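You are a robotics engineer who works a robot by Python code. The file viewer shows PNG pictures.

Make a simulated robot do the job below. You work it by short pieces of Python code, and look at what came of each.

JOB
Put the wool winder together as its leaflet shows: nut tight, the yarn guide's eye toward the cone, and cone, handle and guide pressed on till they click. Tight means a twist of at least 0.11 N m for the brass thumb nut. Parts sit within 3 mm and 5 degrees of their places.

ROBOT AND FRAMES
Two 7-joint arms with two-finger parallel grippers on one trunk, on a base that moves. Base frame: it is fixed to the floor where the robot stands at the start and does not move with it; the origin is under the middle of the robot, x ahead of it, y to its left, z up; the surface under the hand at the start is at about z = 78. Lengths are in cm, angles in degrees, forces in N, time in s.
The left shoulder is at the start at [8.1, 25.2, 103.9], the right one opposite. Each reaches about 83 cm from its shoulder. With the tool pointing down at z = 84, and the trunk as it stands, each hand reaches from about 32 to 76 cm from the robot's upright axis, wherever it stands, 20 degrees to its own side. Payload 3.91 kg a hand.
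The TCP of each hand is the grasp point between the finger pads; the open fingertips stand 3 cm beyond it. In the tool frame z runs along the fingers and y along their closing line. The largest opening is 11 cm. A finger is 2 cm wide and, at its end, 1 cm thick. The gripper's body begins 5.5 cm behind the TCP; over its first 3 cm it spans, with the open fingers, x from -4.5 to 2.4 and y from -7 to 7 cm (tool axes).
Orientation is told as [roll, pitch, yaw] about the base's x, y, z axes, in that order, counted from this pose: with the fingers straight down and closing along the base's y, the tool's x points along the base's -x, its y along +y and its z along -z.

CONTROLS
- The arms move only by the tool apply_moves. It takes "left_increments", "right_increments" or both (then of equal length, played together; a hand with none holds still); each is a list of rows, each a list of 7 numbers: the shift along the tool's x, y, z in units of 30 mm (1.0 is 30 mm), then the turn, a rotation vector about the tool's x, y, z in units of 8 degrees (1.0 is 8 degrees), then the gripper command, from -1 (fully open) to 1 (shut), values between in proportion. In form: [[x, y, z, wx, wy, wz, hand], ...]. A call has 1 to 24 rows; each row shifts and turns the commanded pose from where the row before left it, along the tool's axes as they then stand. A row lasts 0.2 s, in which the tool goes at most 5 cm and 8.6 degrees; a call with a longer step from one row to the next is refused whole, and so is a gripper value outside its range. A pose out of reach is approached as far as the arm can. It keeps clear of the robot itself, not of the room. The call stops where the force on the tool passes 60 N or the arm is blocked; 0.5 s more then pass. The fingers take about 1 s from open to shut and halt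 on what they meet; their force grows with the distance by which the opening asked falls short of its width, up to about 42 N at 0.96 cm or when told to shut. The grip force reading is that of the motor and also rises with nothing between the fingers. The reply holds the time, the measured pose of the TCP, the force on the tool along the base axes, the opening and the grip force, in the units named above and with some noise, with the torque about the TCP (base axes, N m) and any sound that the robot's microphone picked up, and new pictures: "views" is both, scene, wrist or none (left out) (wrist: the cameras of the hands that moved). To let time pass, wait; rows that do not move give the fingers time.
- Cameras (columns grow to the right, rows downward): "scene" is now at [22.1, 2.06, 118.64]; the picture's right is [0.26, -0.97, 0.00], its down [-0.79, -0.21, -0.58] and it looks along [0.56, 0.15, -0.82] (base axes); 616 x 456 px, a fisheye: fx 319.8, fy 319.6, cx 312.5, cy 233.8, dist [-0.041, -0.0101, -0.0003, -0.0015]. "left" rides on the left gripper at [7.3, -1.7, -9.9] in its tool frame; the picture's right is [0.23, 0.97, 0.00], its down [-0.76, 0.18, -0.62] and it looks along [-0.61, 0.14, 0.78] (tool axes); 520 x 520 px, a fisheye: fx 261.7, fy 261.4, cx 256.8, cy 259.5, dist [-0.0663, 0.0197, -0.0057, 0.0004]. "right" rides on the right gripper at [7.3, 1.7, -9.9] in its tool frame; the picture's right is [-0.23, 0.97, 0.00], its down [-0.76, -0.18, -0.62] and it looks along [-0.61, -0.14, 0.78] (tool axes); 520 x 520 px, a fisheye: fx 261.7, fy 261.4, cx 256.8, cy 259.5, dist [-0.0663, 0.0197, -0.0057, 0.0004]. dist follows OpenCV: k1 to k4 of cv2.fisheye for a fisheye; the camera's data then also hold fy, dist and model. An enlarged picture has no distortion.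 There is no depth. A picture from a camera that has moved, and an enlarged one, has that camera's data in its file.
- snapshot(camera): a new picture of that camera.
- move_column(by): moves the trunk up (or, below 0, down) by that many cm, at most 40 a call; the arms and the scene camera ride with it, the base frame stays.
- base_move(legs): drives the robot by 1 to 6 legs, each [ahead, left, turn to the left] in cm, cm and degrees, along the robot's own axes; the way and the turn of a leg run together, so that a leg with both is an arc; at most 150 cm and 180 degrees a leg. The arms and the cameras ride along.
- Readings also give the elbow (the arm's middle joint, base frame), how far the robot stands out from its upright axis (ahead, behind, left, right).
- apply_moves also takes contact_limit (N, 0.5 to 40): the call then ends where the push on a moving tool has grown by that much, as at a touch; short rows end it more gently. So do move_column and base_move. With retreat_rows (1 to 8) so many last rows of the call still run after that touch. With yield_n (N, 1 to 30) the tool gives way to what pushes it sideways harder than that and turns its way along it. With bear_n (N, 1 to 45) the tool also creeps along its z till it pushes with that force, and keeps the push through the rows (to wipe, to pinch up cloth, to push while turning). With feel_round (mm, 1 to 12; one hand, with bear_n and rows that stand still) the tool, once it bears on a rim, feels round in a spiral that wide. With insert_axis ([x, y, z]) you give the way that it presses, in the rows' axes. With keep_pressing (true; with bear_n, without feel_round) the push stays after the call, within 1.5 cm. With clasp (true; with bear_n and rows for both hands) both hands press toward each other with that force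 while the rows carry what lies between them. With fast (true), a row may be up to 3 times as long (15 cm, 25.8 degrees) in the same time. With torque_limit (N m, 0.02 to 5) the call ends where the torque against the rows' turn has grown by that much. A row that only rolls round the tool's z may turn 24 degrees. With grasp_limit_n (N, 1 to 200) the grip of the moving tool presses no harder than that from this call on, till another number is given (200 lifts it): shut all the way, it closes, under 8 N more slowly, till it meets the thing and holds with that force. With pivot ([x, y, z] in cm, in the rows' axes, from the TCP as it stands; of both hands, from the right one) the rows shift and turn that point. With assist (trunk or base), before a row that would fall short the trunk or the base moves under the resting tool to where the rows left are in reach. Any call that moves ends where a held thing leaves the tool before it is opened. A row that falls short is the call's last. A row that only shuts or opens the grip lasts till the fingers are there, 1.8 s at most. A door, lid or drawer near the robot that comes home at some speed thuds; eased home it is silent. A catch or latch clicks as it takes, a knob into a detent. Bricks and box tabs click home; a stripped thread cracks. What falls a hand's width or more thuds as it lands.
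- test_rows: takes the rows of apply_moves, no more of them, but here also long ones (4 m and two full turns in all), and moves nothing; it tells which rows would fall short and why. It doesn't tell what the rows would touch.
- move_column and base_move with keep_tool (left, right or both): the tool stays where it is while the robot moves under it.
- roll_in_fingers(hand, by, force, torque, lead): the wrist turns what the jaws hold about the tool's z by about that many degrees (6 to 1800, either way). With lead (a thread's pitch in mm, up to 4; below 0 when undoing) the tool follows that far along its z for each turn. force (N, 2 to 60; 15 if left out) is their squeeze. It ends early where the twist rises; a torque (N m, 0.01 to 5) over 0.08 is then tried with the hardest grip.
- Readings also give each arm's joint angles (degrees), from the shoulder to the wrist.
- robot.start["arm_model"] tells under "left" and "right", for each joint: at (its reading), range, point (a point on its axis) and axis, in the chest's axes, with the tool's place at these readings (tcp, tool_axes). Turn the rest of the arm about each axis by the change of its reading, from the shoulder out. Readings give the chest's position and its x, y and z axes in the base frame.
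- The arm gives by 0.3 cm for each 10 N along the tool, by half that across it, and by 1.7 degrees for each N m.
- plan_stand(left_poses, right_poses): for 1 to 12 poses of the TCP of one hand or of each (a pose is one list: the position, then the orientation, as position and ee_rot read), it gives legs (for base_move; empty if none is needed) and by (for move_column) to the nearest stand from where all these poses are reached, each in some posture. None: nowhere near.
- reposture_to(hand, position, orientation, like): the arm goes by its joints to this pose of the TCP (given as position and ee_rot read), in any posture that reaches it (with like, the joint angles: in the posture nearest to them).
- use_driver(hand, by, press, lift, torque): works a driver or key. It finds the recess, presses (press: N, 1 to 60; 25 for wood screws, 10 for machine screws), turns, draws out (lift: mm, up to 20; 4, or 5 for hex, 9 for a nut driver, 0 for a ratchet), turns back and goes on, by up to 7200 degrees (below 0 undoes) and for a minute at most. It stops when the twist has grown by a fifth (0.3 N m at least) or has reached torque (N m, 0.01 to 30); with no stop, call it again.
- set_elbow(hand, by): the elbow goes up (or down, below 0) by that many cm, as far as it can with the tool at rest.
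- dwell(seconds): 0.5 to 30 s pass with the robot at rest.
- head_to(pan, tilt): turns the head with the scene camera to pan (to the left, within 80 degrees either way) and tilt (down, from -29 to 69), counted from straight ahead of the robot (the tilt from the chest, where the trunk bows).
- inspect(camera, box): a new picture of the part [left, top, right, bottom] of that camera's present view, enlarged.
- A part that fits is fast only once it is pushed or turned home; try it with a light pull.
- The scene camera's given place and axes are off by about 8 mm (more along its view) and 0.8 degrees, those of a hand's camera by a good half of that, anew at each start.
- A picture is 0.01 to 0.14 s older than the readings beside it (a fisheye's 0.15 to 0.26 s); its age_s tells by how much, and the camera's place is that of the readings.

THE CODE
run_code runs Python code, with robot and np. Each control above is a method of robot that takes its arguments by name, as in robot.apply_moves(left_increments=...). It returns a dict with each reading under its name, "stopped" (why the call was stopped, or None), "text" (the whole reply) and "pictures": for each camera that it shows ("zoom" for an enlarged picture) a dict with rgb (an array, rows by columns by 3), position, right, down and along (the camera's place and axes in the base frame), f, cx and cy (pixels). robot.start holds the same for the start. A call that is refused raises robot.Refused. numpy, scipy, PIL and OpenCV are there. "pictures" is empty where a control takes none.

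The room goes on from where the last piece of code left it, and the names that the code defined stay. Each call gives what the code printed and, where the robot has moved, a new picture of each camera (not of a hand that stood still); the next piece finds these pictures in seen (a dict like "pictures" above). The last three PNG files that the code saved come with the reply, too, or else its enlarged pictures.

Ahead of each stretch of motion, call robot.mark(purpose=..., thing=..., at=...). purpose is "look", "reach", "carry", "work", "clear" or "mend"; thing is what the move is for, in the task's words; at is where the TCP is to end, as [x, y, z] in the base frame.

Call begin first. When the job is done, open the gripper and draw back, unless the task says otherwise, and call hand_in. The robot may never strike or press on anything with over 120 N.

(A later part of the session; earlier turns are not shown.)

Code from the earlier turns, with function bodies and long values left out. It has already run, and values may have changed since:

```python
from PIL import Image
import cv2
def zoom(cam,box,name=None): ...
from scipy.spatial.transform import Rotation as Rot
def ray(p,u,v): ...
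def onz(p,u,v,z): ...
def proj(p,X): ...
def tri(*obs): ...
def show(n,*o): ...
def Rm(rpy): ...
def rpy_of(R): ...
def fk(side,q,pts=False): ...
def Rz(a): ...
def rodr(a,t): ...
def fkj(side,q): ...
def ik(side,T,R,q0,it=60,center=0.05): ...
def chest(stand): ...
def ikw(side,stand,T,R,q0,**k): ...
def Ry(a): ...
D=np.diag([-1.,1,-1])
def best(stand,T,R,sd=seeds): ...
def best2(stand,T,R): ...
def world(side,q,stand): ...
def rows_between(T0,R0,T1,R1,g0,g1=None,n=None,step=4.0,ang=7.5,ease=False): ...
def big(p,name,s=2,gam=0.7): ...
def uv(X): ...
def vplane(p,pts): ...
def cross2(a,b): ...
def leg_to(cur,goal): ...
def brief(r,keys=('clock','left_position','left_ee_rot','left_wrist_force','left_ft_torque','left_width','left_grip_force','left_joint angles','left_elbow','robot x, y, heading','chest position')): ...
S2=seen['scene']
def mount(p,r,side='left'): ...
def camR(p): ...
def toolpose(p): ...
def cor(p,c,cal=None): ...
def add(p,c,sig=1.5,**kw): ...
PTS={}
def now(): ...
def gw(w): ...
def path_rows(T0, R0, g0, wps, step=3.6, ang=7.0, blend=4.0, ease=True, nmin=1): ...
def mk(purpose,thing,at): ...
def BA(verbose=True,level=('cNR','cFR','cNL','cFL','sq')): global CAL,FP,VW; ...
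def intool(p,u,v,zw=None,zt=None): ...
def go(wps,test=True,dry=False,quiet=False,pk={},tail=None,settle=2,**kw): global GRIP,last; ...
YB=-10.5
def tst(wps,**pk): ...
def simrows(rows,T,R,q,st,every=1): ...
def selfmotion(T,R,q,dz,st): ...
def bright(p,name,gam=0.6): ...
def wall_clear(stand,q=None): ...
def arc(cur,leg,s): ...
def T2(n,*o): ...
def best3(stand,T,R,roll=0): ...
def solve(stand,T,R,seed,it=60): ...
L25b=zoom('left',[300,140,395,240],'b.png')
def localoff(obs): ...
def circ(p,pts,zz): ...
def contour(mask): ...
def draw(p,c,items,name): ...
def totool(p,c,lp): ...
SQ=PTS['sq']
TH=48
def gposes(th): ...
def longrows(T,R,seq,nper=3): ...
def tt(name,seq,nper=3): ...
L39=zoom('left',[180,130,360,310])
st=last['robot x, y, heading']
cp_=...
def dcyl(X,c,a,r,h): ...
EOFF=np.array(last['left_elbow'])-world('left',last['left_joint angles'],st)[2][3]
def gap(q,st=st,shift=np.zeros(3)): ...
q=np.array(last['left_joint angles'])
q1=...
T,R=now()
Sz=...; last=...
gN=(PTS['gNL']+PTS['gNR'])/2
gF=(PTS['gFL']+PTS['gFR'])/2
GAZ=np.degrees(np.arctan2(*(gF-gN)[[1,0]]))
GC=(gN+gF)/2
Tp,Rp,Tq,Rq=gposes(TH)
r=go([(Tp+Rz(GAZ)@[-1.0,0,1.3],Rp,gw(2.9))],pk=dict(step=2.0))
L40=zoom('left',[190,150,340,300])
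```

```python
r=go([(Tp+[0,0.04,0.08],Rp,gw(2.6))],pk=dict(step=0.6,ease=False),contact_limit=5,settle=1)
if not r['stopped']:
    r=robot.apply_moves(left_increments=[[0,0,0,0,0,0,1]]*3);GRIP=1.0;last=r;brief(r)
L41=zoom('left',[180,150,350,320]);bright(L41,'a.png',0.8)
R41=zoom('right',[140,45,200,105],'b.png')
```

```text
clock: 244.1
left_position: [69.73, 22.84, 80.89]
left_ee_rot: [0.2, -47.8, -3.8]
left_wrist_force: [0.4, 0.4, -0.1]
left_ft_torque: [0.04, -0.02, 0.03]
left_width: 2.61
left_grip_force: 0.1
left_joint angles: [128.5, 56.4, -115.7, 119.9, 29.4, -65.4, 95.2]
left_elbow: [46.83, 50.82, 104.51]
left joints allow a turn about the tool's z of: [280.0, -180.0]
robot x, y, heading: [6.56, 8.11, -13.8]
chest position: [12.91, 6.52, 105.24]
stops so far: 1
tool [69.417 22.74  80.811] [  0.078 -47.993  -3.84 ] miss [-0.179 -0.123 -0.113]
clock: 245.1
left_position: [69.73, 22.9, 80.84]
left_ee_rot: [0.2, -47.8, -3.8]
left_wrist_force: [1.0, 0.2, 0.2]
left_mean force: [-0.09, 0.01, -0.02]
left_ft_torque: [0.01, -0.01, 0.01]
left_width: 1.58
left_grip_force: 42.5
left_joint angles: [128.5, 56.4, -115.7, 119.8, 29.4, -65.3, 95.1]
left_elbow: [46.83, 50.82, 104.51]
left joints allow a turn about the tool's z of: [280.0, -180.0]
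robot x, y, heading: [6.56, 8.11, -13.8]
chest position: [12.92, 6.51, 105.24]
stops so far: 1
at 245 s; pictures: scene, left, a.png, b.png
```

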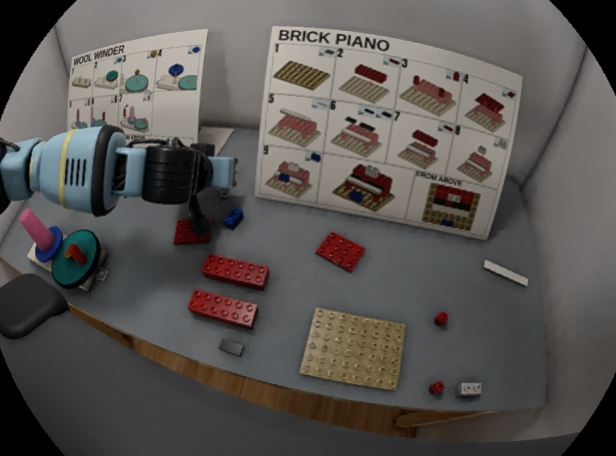

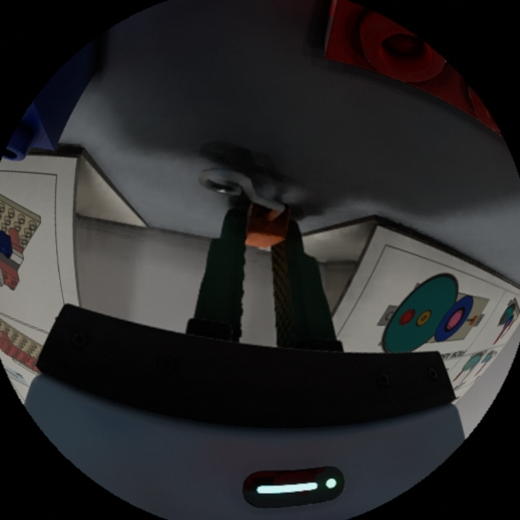

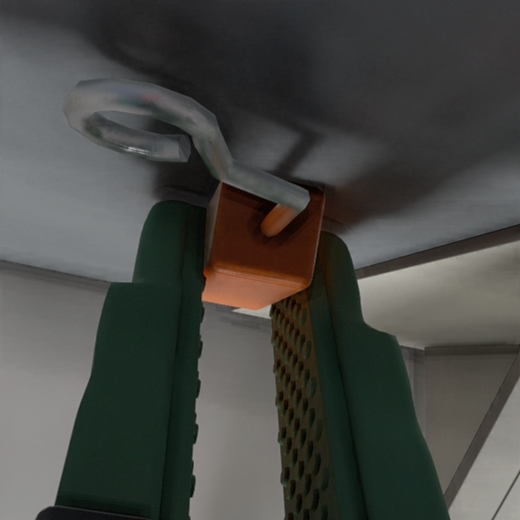

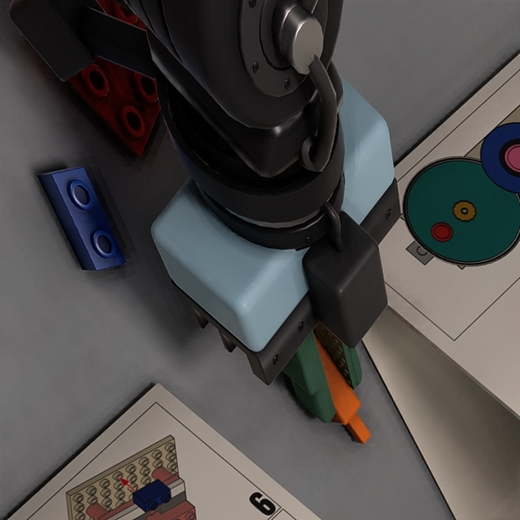

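```python
T,R=now();T41,R41_=T.copy(),R.copy()
yh=R[:,1].copy();ah=np.cross(yh,[0,0,1]);ah/=np.linalg.norm(ah);print(ah)
a_t=R.T@ah;a_t[1]=0;a_t/=np.linalg.norm(a_t)
root=gN.copy();root[2]=78.70;root_t=R.T@(root-T);print(root_t);root_t[1]=0
print('root px',proj(cor(L41,'l'),T+R@root_t))
n_t=np.cross(a_t,[0,1,0]);n_t*=np.sign((R@n_t)[2])
for sy in(-1,1):
    for sn in(-1,1): print(sy,sn,proj(cor(L41,'l'),T+R@(root_t+sy*0.8*np.array([0,1,0])+sn*0.8*n_t)),proj(cor(R41,'r'),T+R@(root_t+5.75*a_t+sy*0.4*np.array([0,1,0])+sn*0.4*n_t)))
phi=np.degrees(np.arctan2(abs(a_t[0]),a_t[2]));print('tilt needed',phi)
Rq=Rz(YB)@Ry(phi)@D;print(Rq@a_t);BL=4.15
Tq=SQ-Rq@(root_t+BL*a_t);print(Tq)
st=last['robot x, y, heading']
lift=(T+Rz(GAZ)@[-2.5,0,6],R,1)
pl=[(Tq+[4,0,9],Rq,1),(Tq+[0,0,4],Rq,1),(Tq,Rq,1)]
for m2 in [([55,45,98],[0,-20,-7]),([58,45,96],[0,-20,-7]),([60,48,95],[0,-15,-7]),([56,50,98],[0,-10,-7]),([60,42,96],[0,-5,-7]),([62,50,94],[0,-30,-7])]:
    tt(str(m2),[lift,(np.array(m2[0]),Rm(m2[1]),1)]+pl,4)
```

```text
[ 0.998 -0.066  0.   ]
[2.057 0.117 1.055]
root px [273.688 217.736]
-1 -1 [231.912 156.285] [354.068 447.075]
-1 1 [213.919 258.263] [360.781 448.657]
1 -1 [331.594 178.472] [361.783 437.103]
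1 1 [315.007 278.516] [368.55 438.61]
tilt needed 42.00959071696153
[ 0.  0. -1.]
[54.081 62.166 83.452]
([55, 45, 98], [0, -20, -7]) every row is in reach
([58, 45, 96], [0, -20, -7]) every row is in reach
([60, 48, 95], [0, -15, -7]) every row is in reach
([56, 50, 98], [0, -10, -7]) every row is in reach
([60, 42, 96], [0, -5, -7]) left hand would fall short: row 11, 12, 13, 14, 15, 16, 17 (row 11: joint 1, 6 at its end (1 is at the shoulder); short by 3.5 cm and 8.0 degrees; ano
([62, 50, 94], [0, -30, -7]) every row is in reach
at 245 s; pictures: scene
```

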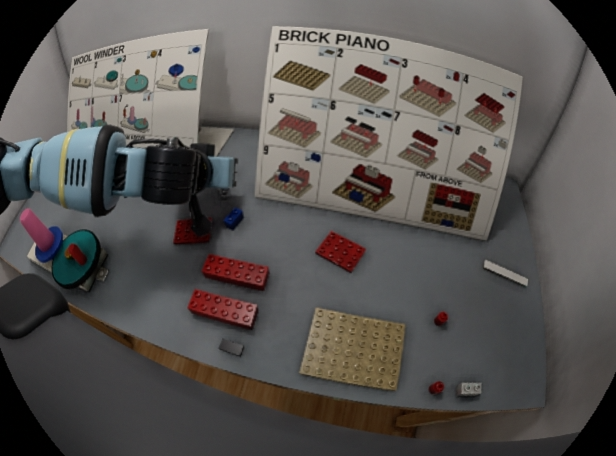

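```python
mk('carry','yarn guide',Tq)
r=go([(T+Rz(GAZ)@[-4.5,0,8],R),(np.array([57,47,98]),Rm([0,-15,-7]))],pk=dict(step=3.2,ang=6,blend=3),settle=1)
T,R=now()
pl=[(np.array([58,61,94.5]),Rq,1),(Tq+[0,0,4.2],Rq,1),(Tq,Rq,1)]
tt('place',pl,6)
qq=simrows(longrows(T,R,pl,8),T,R,last['left_joint angles'],st,every=4)
```

```text
clock: 248.1
left_position: [57.06, 47.17, 98.01]
left_ee_rot: [-0.2, -15.2, -6.9]
left_wrist_force: [-0.1, 0.8, -1.3]
left_ft_torque: [0.04, 0.02, 0.0]
left_width: 1.58
left_grip_force: 42.1
left_joint angles: [152.8, 95.2, -93.6, 118.0, 92.3, -100.4, 29.3]
left_elbow: [28.38, 63.36, 103.55]
left joints allow a turn about the tool's z of: [200.0, -140.0]
robot x, y, heading: [6.56, 8.11, -13.8]
chest position: [12.82, 6.39, 104.81]
stops so far: 1
tool [56.865 47.197 97.955] [ -0.166 -15.134  -6.989] miss [-0.135  0.197 -0.045]
place every row is in reach
1 [57. 49. 98.] [ 152.   93.  -95.  112.   94. -105.   26.] elbow [ 29.  63. 104.] 0.0
5 [58. 56. 96.] [ 161.   82. -116.   86.   97. -115.    9.] elbow [ 35.  61. 107.] 4.6
9 [58. 61. 94.] [ 166.   67. -147.   64.  106. -115.  -10.] elbow [ 40.  57. 112.] 5.8
13 [56. 62. 90.] [ 166.   72. -147.   70.  102. -115.   -8.] elbow [ 38.  59. 110.] 4.0
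17 [54. 62. 87.] [ 164.   76. -147.   74.  100. -115.   -6.] elbow [ 37.  60. 108.] 2.0
21 [54. 62. 85.] [ 160.   76. -147.   73.  101. -114.   -6.] elbow [ 37.  59. 108.] 0.0
24 [54. 62. 83.] [ 157.   75. -147.   73.  101. -111.   -6.] elbow [ 37.  59. 107.] 0.0
at 248 s; pictures: scene, left
```

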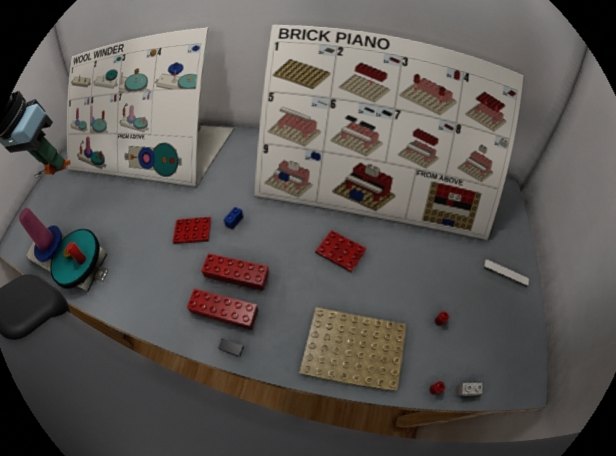

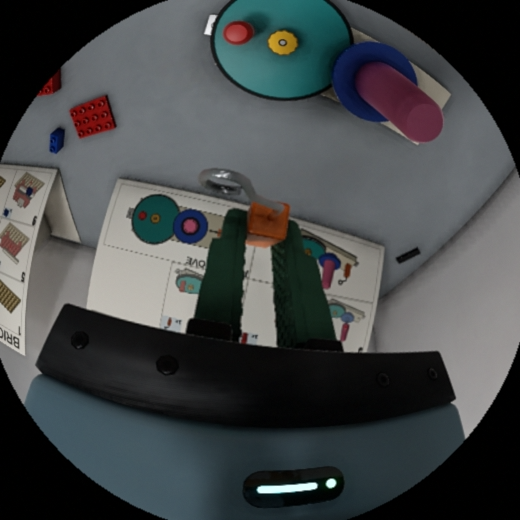

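```python
r=robot.set_elbow(hand='left',by=13);brief(r);last=r
T,R=now();L42=zoom('left',[180,150,350,320])
S42=zoom('scene',[32,145,82,195]);R42=zoom('right',[215,0,285,50])
def box_pts(T,R,s0,s1,h):
    return [T+R@(root_t+s*a_t+sy*h*np.array([0,1,0])+sn*h*n_t) for s in(s0,s1) for sy in(-1,1) for sn in(-1,1)]
def drawpts(p,c,pts,name,gam=0.7,s=1):
    im=(255*(p['rgb']/255.)**gam).astype(np.uint8);im=np.ascontiguousarray(cv2.resize(im,None,fx=s,fy=s,interpolation=cv2.INTER_CUBIC));pc=cor(p,c)
    for X in pts:
        u,v=(proj(pc,X)+0.5)*s-0.5;cv2.circle(im,(int(round(u)),int(round(v))),2,(0,255,255),-1)
    Image.fromarray(im).save(name)
pts=box_pts(T,R,0,BL,0.8)+box_pts(T,R,5.75,5.75,0.4)
drawpts(S42,'s',pts,'a.png');drawpts(R42,'r',pts,'b.png');drawpts(L42,'l',pts[:4],'c.png')
```

```text
clock: 251.3
left_position: [56.95, 47.23, 97.9]
left_ee_rot: [-0.2, -15.3, -6.9]
left_wrist_force: [0.3, 0.4, -0.2]
left_ft_torque: [0.0, -0.02, 0.03]
left_width: 1.58
left_grip_force: 42.2
left_joint angles: [61.1, 115.1, -21.0, 118.2, 107.3, -73.0, 24.8]
left_elbow: [24.26, 61.62, 116.56]
robot x, y, heading: [6.56, 8.11, -13.8]
chest position: [12.81, 6.4, 104.8]
stops so far: 1
at 251 s; pictures: scene, a.png, b.png, c.png
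```

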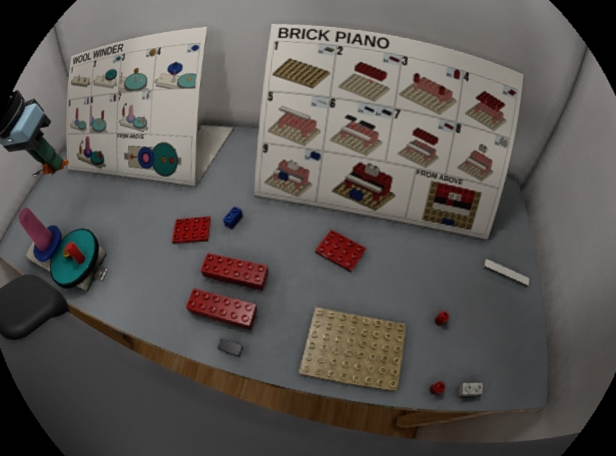

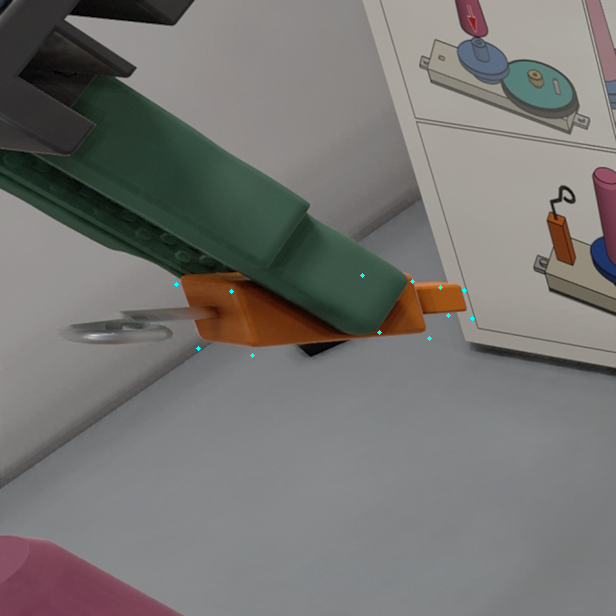

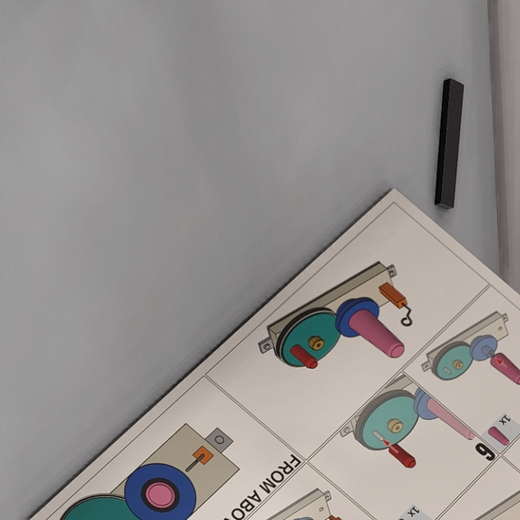

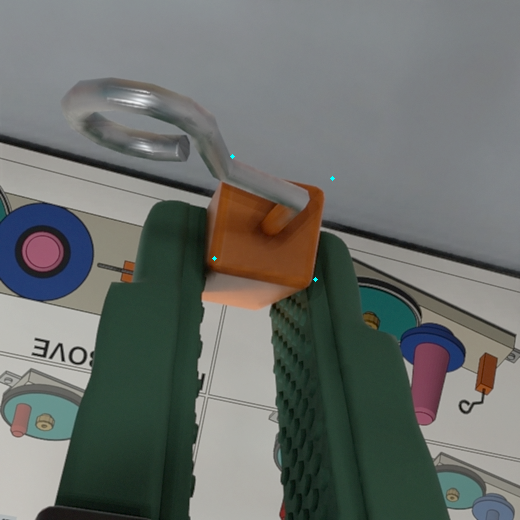

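```python
root_t=root_t+0.14*n_t+0.07*a_t+np.array([0,-0.05,0]);BL=4.03;PL=5.6
SQ=PTS['sq'];Tq=SQ-Rq@(root_t+BL*a_t);print(SQ,Tq)
T,R=now();Thov=Tq+[0,0,2.9]
wps=[(np.array([59.5,60,95.0]),Rm([0,30,-10]),1),(Tq+[1.0,0.3,7.0],Rq,1),(Thov,Rq,1)]
rows=path_rows(T,R,1,wps,step=3.0,ang=6,blend=4)
# clearance of guide, fingers and gripper body to the cone along the way
def handpts(T,R):
    P=[[x,y,z] for x in(-4.5,2.4) for y in np.linspace(-7,7,8) for z in(-5.5,-8.5)]+[[x,y,z] for x in(-1,1) for y in(-2.3,2.3) for z in(3,0,-3)]+[[9,-2,-10]]
    P+=[root_t+s*a_t for s in(0,2,4,5.6)]+[root_t-3.5*a_t+[0,-3,0]]
    return T+np.array(P)@R.T
Tt,Rt=T,R;out=[]
for w in rows:
    Tt,Rt=Tt+Rt@np.array(w[:3])*3,Rt@Rot.from_rotvec(np.radians(np.array(w[3:6])*8)).as_matrix()
    H=handpts(Tt,Rt);out.append(round(float(np.min(np.linalg.norm(H[:,None]-cp_[None],axis=2))),1))
print(out);qq=simrows(rows,T,R,last['left_joint angles'],st,every=3)
if min(out)>1.8:
    r=go(wps,pk=dict(step=3.0,ang=6,blend=4))
    L43=zoom('left',[130,110,400,380],'a.png');S43=zoom('scene',[0,190,90,290],'b.png')
```

```text
[51.88  62.573 79.962] [53.949 62.24  83.469]
[7.5, 6.6, 6.0, 5.7, 5.6, 5.1, 5.0, 5.0, 4.5, 3.9, 3.7, 3.0, 2.7]
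1 [57. 48. 98.] [ 58. 114. -19. 115. 108. -76.  23.] elbow [ 25.  61. 117.] 0.0
4 [58. 53. 97.] [ 37. 113.  -5.  98. 113. -90.  11.] elbow [ 30.  60. 117.] 0.0
7 [59. 58. 96.] [  13.  119.    4.   79.  119. -100.   -4.] elbow [ 36.  57. 118.] 0.0
10 [57. 62. 92.] [  -1.  120.    3.   70.  119. -106.  -13.] elbow [ 39.  56. 116.] 0.0
13 [54. 62. 86.] [  -5.  117.    1.   74.  117. -102.  -11.] elbow [ 39.  57. 114.] 0.0
clock: 254.3
left_position: [54.01, 62.3, 86.2]
left_ee_rot: [-0.4, 42.1, -10.6]
left_wrist_force: [0.2, -0.7, -0.1]
left_mean force: [-0.14, -0.08, -0.51]
left_ft_torque: [0.0, -0.01, -0.04]
left_width: 1.58
left_grip_force: 42.0
left_joint angles: [-4.3, 118.6, -1.3, 74.3, 119.3, -100.8, -12.0]
left_elbow: [39.15, 56.37, 114.42]
left joints allow a turn about the tool's z of: [160.0, -200.0]
robot x, y, heading: [6.56, 8.11, -13.8]
chest position: [12.87, 6.48, 104.67]
stops so far: 1
tool [53.771 62.143 86.232] [ -0.375  42.069 -10.641] miss [-0.177 -0.097 -0.137]
at 254 s; pictures: scene, left, a.png, b.png
```

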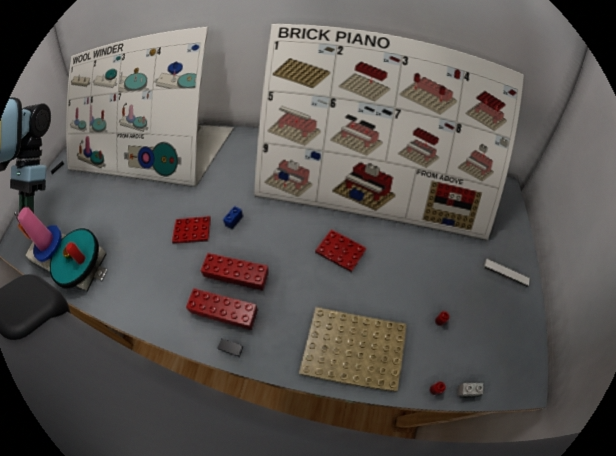

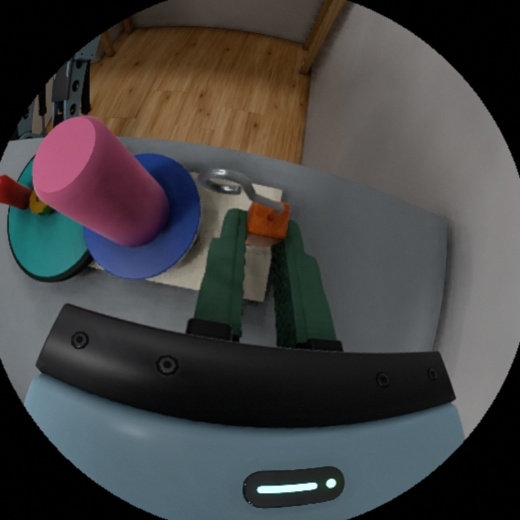

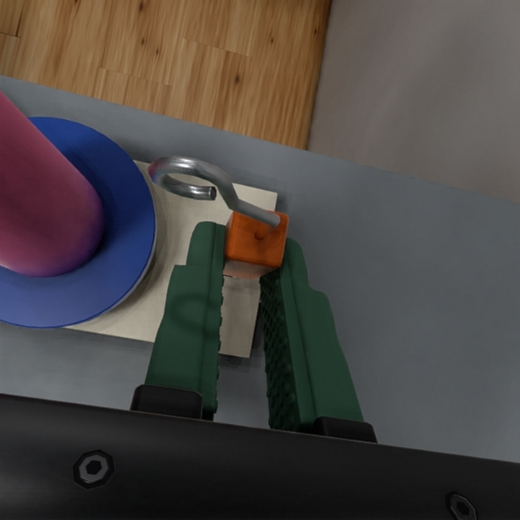

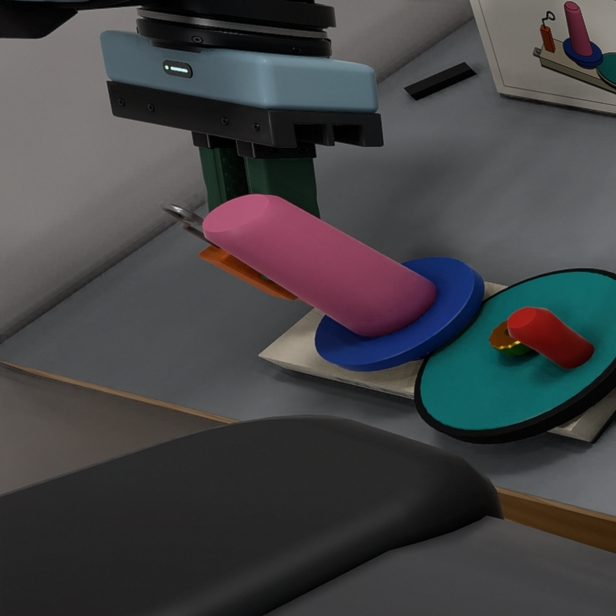

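```python
T,R=now()
L43z=zoom('left',[215,175,345,305]);L43y=zoom('left',[235,215,290,270])
e1=Rz(YB)@[1,0,0];e2=Rz(YB)@[0,1,0]
print('hole size',[np.linalg.norm(intool(L25b,*a,zw=79.96)[1]-intool(L25b,*b,zw=79.96)[1]) for a,b in[((170,283),(209,288)),((209,288),(193,329)),((193,329),(154,320)),((154,320),(170,283))]])
hp=[SQ+a*0.45*e1+b*0.45*e2 for a in(-1,1) for b in(-1,1)]
pts=[PTS['cNL'],PTS['cFL']]+hp+box_pts(T,R,0,BL,0.8)
drawpts(L43z,'l',pts,'a.png',0.8,2);drawpts(L43y,'l',hp+box_pts(T,R,BL,BL,0.8)[:4],'b.png',0.8)
drawpts(S43,'s',[PTS['cNL']]+box_pts(T,R,0,BL,0.8),'c.png')
print([proj(cor(L43z,'l'),PTS[n]) for n in('cNL','cFL')]);print('peg tip',T+R@(root_t+PL*a_t),'hole',SQ)
```

```text
hole size [np.float64(0.8377189624184286), np.float64(0.9118286086492265), np.float64(0.8927123564499528), np.float64(0.8250526842749463)]
[array([265.668,  82.709]), array([195.143, 502.814])]
peg tip [51.692 62.448 81.157] hole [51.88  62.573 79.962]
at 254 s; pictures: a.png, b.png, c.png
```

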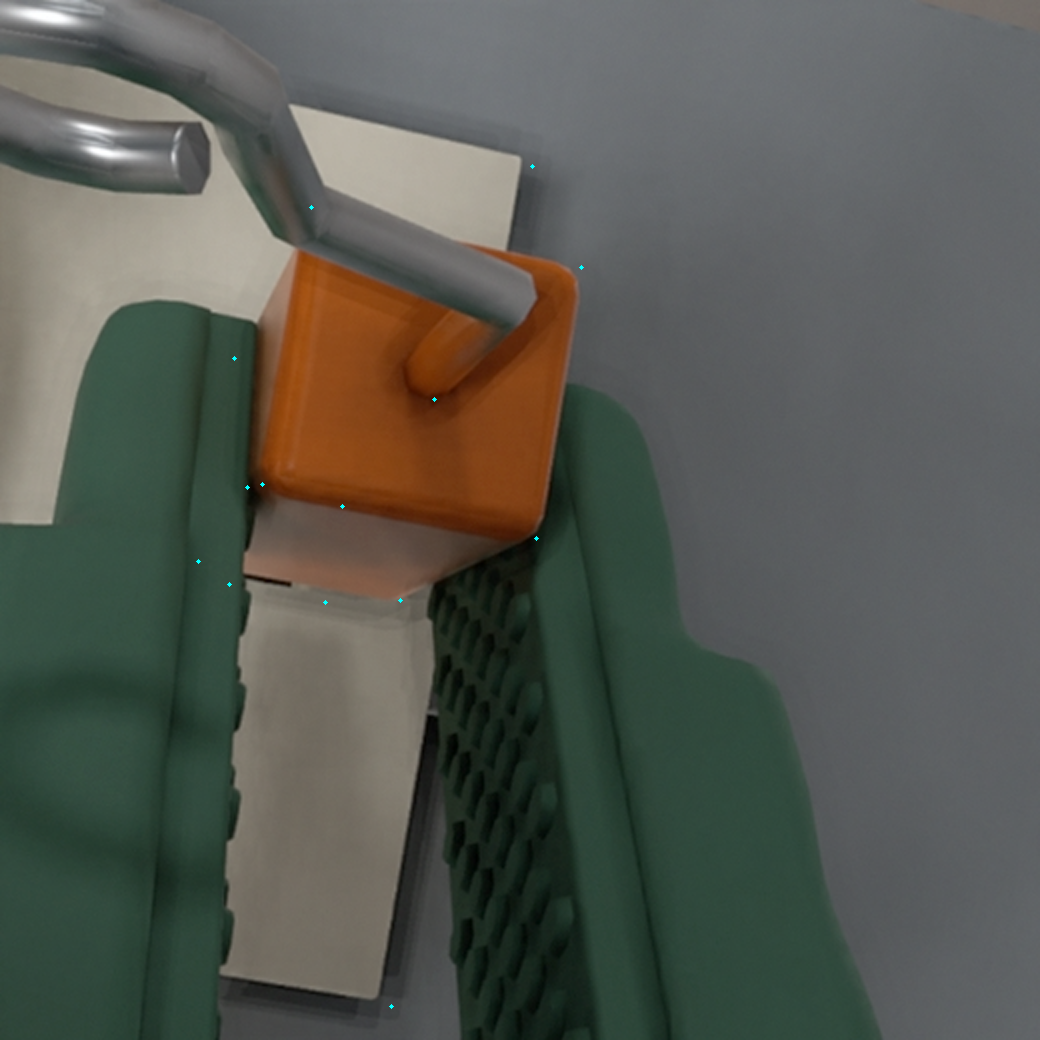

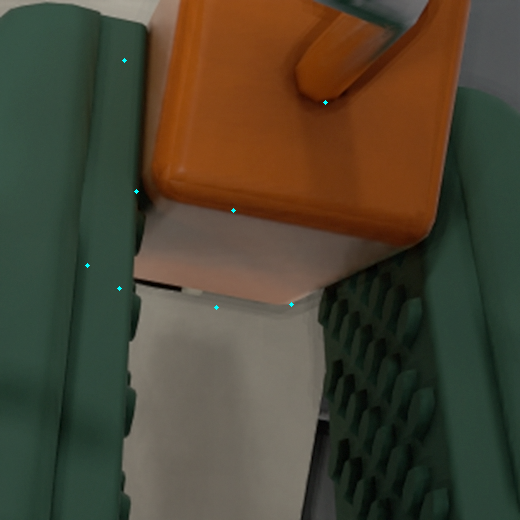

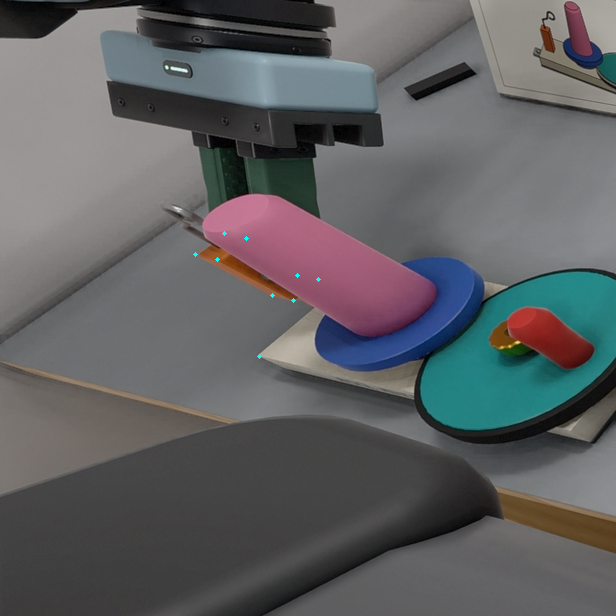

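```python
off=localoff([('cNL',L43z,260.3,77.8),('cFL',L43z,188.8,498.8)])
T,R=now();Tq=SQ+off-Rq@(root_t+BL*a_t);print(Tq-T)
r=go([(Tq+[0,0,2.2],Rq),(Tq+[0,0,-0.35],Rq)],pk=dict(step=0.3,blend=0.2),contact_limit=5)
T,R=now();print('peg tip',T+R@(root_t+PL*a_t),'shoulder',T+R@(root_t+BL*a_t))
L44=zoom('left',[215,175,345,305],'a.png');S44=zoom('scene',[5,205,65,270],'b.png')
```

```text
local offsets [[-0.09, -0.1], [-0.08, -0.12]]
[ 0.095 -0.012 -2.763]
clock: 257.1
left_position: [54.06, 62.15, 83.76]
left_ee_rot: [0.1, 41.9, -10.3]
left_wrist_force: [1.1, 0.3, 0.7]
left_ft_torque: [0.02, 0.01, -0.04]
left_width: 1.58
left_grip_force: 41.9
left_joint angles: [-8.9, 118.2, 0.8, 73.7, 119.3, -98.0, -11.4]
left_elbow: [39.63, 55.94, 113.12]
left joints allow a turn about the tool's z of: [160.0, -200.0]
robot x, y, heading: [6.56, 8.11, -13.8]
chest position: [12.87, 6.47, 104.66]
heard: snap
stops so far: 1
stopped in row 12 (left hand): the force on the tool changed by as much as was asked; the commanded pose now lies on the row's line, as far along as the tool got
tool [53.925 62.146 83.859] [  0.057  41.971 -10.362] miss [0.059 0.016 0.74 ]
peg tip [51.86  62.478 78.78 ] shoulder [51.858 62.477 80.35 ]
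at 257 s; pictures: scene, left, a.png, b.png
```

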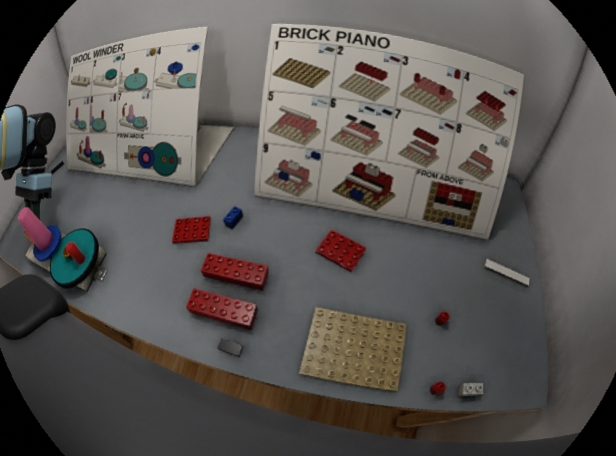

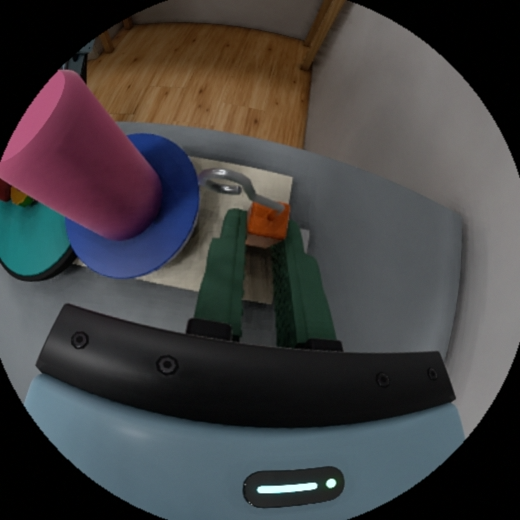

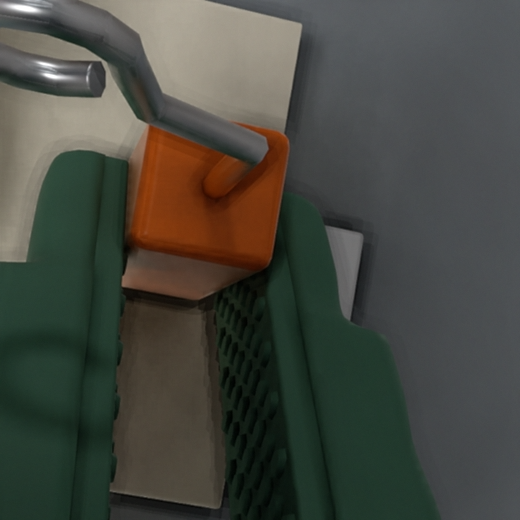

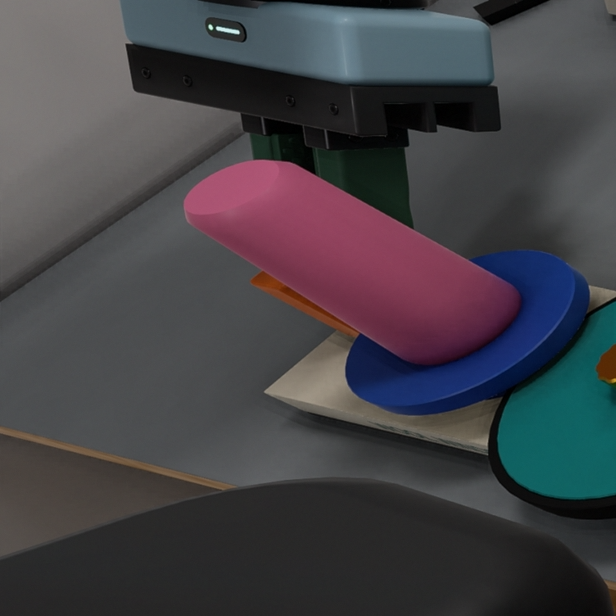

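```python
T,R=now();mk('work','yarn guide',T-[0,0,0.35])
d=R.T@np.array([-0.01,0,-0.1])/3
r=robot.apply_moves(left_increments=[[float(x) for x in d]+[0,0,0,1]]*11,contact_limit=15);last=r;brief(r)
T1,R1_=now();print(T1,T1-T,'shoulder',T1+R1_@(root_t+BL*a_t))
L45=zoom('left',[215,175,345,305],'a.png');S45=zoom('scene',[5,205,65,270],'b.png')
```

```text
clock: 259.1
left_position: [54.07, 62.15, 83.75]
left_ee_rot: [0.1, 42.1, -10.5]
left_wrist_force: [-2.3, 0.9, 3.7]
left_ft_torque: [-0.05, 0.01, 0.0]
left_width: 1.58
left_grip_force: 41.7
left_joint angles: [-9.4, 118.2, 1.1, 73.4, 119.3, -98.2, -11.5]
left_elbow: [39.85, 56.05, 113.1]
left joints allow a turn about the tool's z of: [160.0, -200.0]
robot x, y, heading: [6.56, 8.11, -13.8]
chest position: [12.83, 6.45, 104.67]
stops so far: 1
stopped in row 8 (left hand): the force on the tool changed by as much as was asked; the commanded pose now lies on the row's line, as far along as the tool got
[53.956 62.105 83.883] [ 0.032 -0.041  0.024] shoulder [51.879 62.44  80.381]
at 259 s; pictures: scene, a.png, b.png
```

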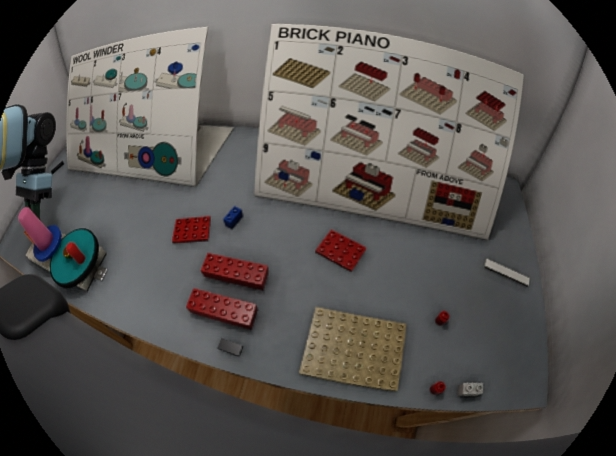

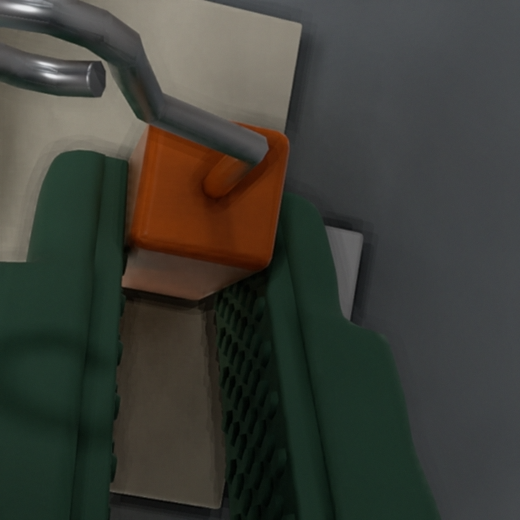

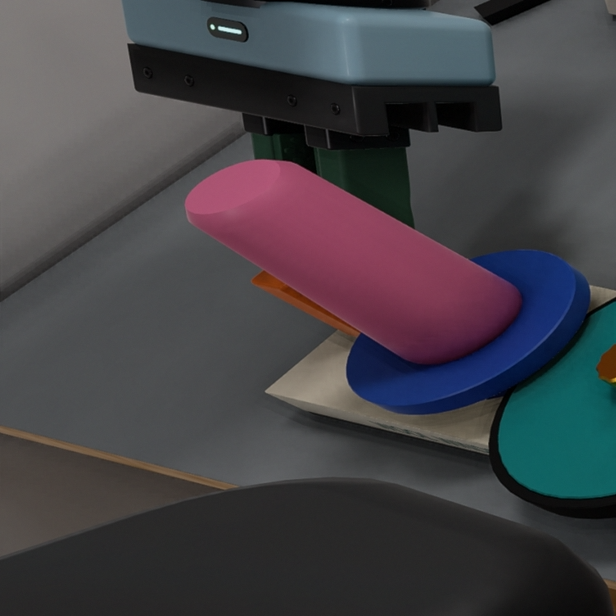

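```python
T,R=now();end=np.array([65,60,91.5]);Re=Rm([0,28,-10.5])
mk('clear','yarn guide',end)
wps=[(T-R[:,2]*4.0,R,gw(3.0)),(end,Re,gw(5.0))]
rows=[[0,0,0,0,0,0,gw(2.7)]]+path_rows(T,R,gw(2.7),wps,step=2.4,ang=5,blend=2)+[[0,0,0,0,0,0,gw(5.0)]]*2
t=robot.test_rows(left_increments=rows)['text'];print(t)
if 'every row' in t:
    r=robot.apply_moves(left_increments=rows);GRIP=gw(5.0);last=r;brief(r)
    p=robot.snapshot(camera='left')['pictures']['left'];u,v=proj(cor(p,'l'),SQ+[0,0,2.5]);print(u,v)
    L46=zoom('left',[int(u-45),int(v-45),int(u+45),int(v+45)],'a.png')
    S46=zoom('scene',[0,190,115,305],'b.png')
```

```text
every row is in reach
clock: 262.2
left_position: [65.15, 60.1, 91.46]
left_ee_rot: [0.2, 27.8, -10.3]
left_wrist_force: [0.1, 0.2, -0.1]
left_mean force: [0.27, -0.18, -0.57]
left_ft_torque: [-0.01, 0.03, 0.01]
left_width: 5.0
left_grip_force: 0.1
left_joint angles: [-17.8, 127.3, 14.6, 51.6, 126.3, -100.9, -19.3]
left_elbow: [44.55, 51.44, 114.1]
left joints allow a turn about the tool's z of: [150.0, -200.0]
robot x, y, heading: [6.56, 8.11, -13.8]
chest position: [12.88, 6.48, 104.67]
stops so far: 1
280.88431645909236 87.89713116606592
at 262 s; pictures: scene, left, a.png, b.png
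```

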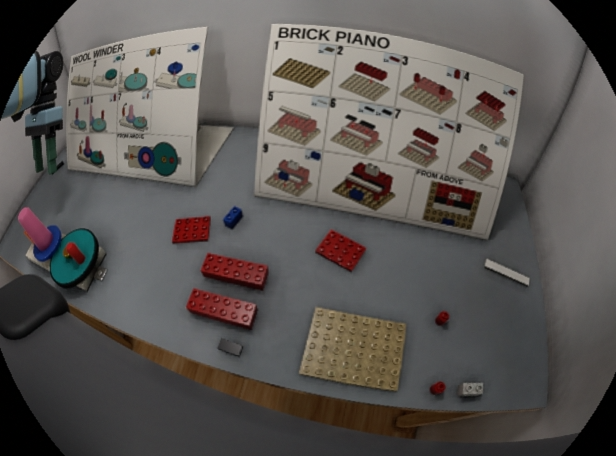

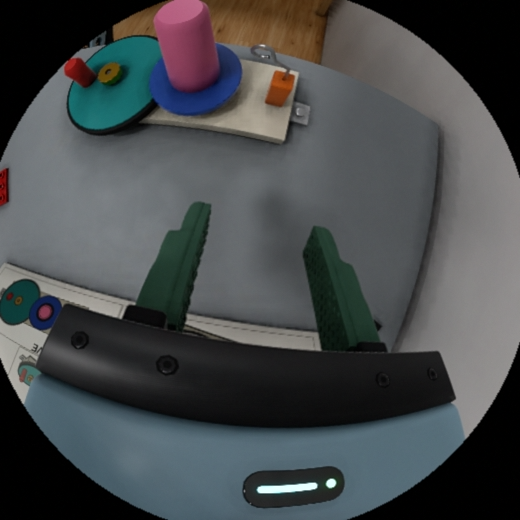

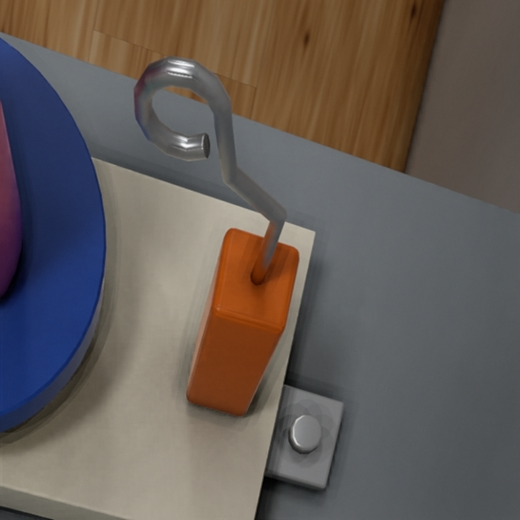

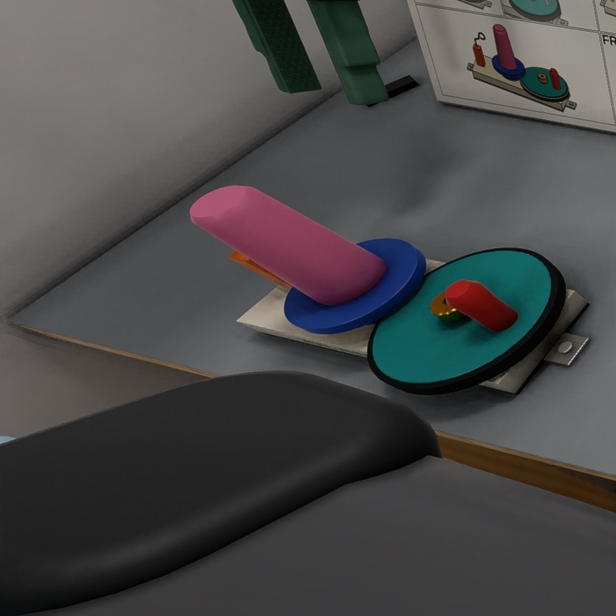

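```python
off=localoff([('cNL',L46,315,232)])
pc=cor(L46,'l')
def onplane(pc,u,v,n,c):
    o,d=ray(pc,u,v);return o+d*(c-o@n)/(d@n)
c0=(SQ+off)@e1
for nm,(u,v),h in [('foot edge',(217,410),0.76),('top near edge',(247,323),0.76),('wire root',(259,277),0)]:
    X=onplane(pc,u,v,e1,c0+h);print(nm,X,'above base',X[2]-SQ[2],'along',(X-SQ-off)@e2)
L47=zoom('left',[55,20,175,140]);L48=zoom('left',[140,20,255,135])
S47=zoom('scene',[45,225,110,290])
hd_=tri((cor(S47,'s'),*proj(cor(S47,'s'),[48.32,43.62,85.45])),(cor(L47,'l'),*proj(cor(L47,'l'),[48.32,43.62,85.45])))
drawpts(L47,'l',[[48.32,43.62,85.42],[48.98,46.98,82.8]],'a.png',0.8);drawpts(L48,'l',[[50.5,55.33,91.1]]+[np.array([50.5,55.33,82.58])+2.1*np.array([np.cos(a),np.sin(a),0]) for a in np.linspace(-1.6,1.4,7)],'b.png',0.8);drawpts(S47,'s',[[48.32,43.62,85.42],[48.98,46.98,82.8]],'c.png',0.8)
```

```text
local offsets [[0.04, -0.08]]
foot edge [52.676 62.422 80.   ] above base 0.03815412355436365 along 0.06478365770949072
top near edge [52.662 62.344 83.992] above base 4.030883362982976 along -0.014951434685834734
wire root [51.92  62.511 84.246] above base 4.284586129536606 along 0.013744432117069725
at 262 s; pictures: a.png, b.png, c.png
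```

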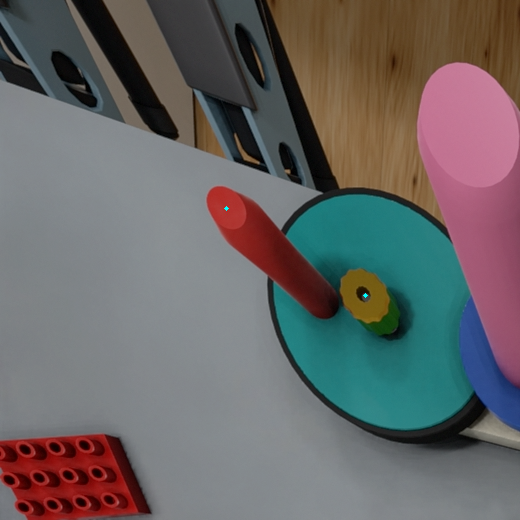

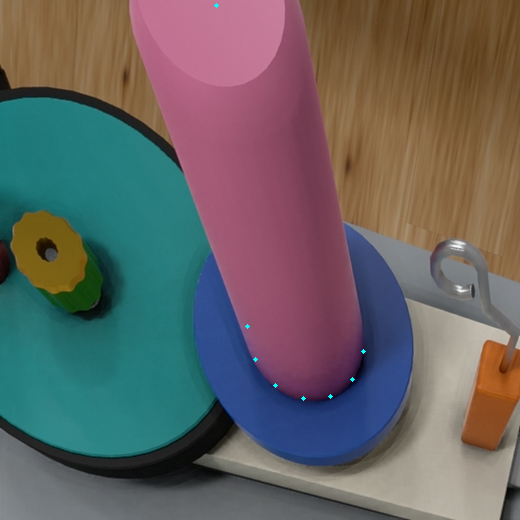

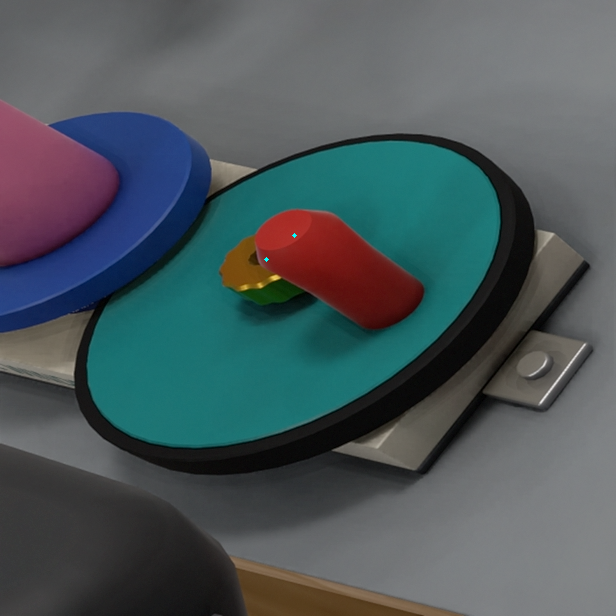

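```python
def topview(p):
    pc=cor(p,'s');xs=np.arange(85,22,-0.15);ys=np.arange(85,-40,-0.15);X,Y=np.meshgrid(xs,ys,indexing='ij')
    d=np.stack([X,Y,np.full_like(X,78.6)],-1)-pc['position'];x,y,zz=d@pc['right'],d@pc['down'],d@pc['along']
    r_=np.hypot(x,y);th=np.arctan2(r_,zz);k=pc['dist'];td=th*(1+k[0]*th**2+k[1]*th**4+k[2]*th**6+k[3]*th**8)
    return cv2.remap(p['rgb'],(pc['cx']+pc['f']*td*x/r_).astype(np.float32),(pc['cy']+pc['fy']*td*y/r_).astype(np.float32),cv2.INTER_LINEAR)
Sn=robot.snapshot(camera='scene')['pictures']['scene']
a,b=topview(S2),topview(Sn)
Image.fromarray((255*(np.vstack([a,b,(a/2+b/2)])/255.)**0.75).astype(np.uint8)).save('a.png')
```

```text
at 262 s; pictures: a.png
```

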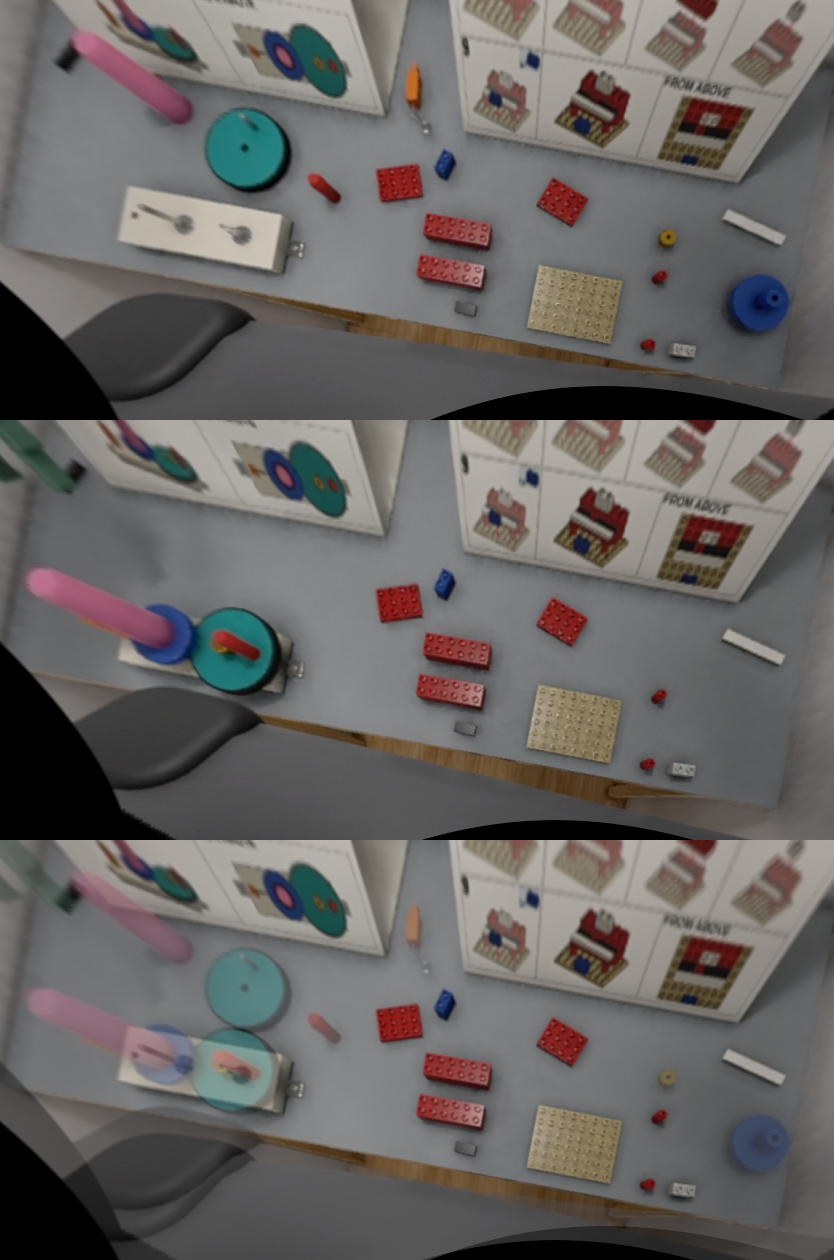

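Request:
hand_in()

```text
Handed in.
```

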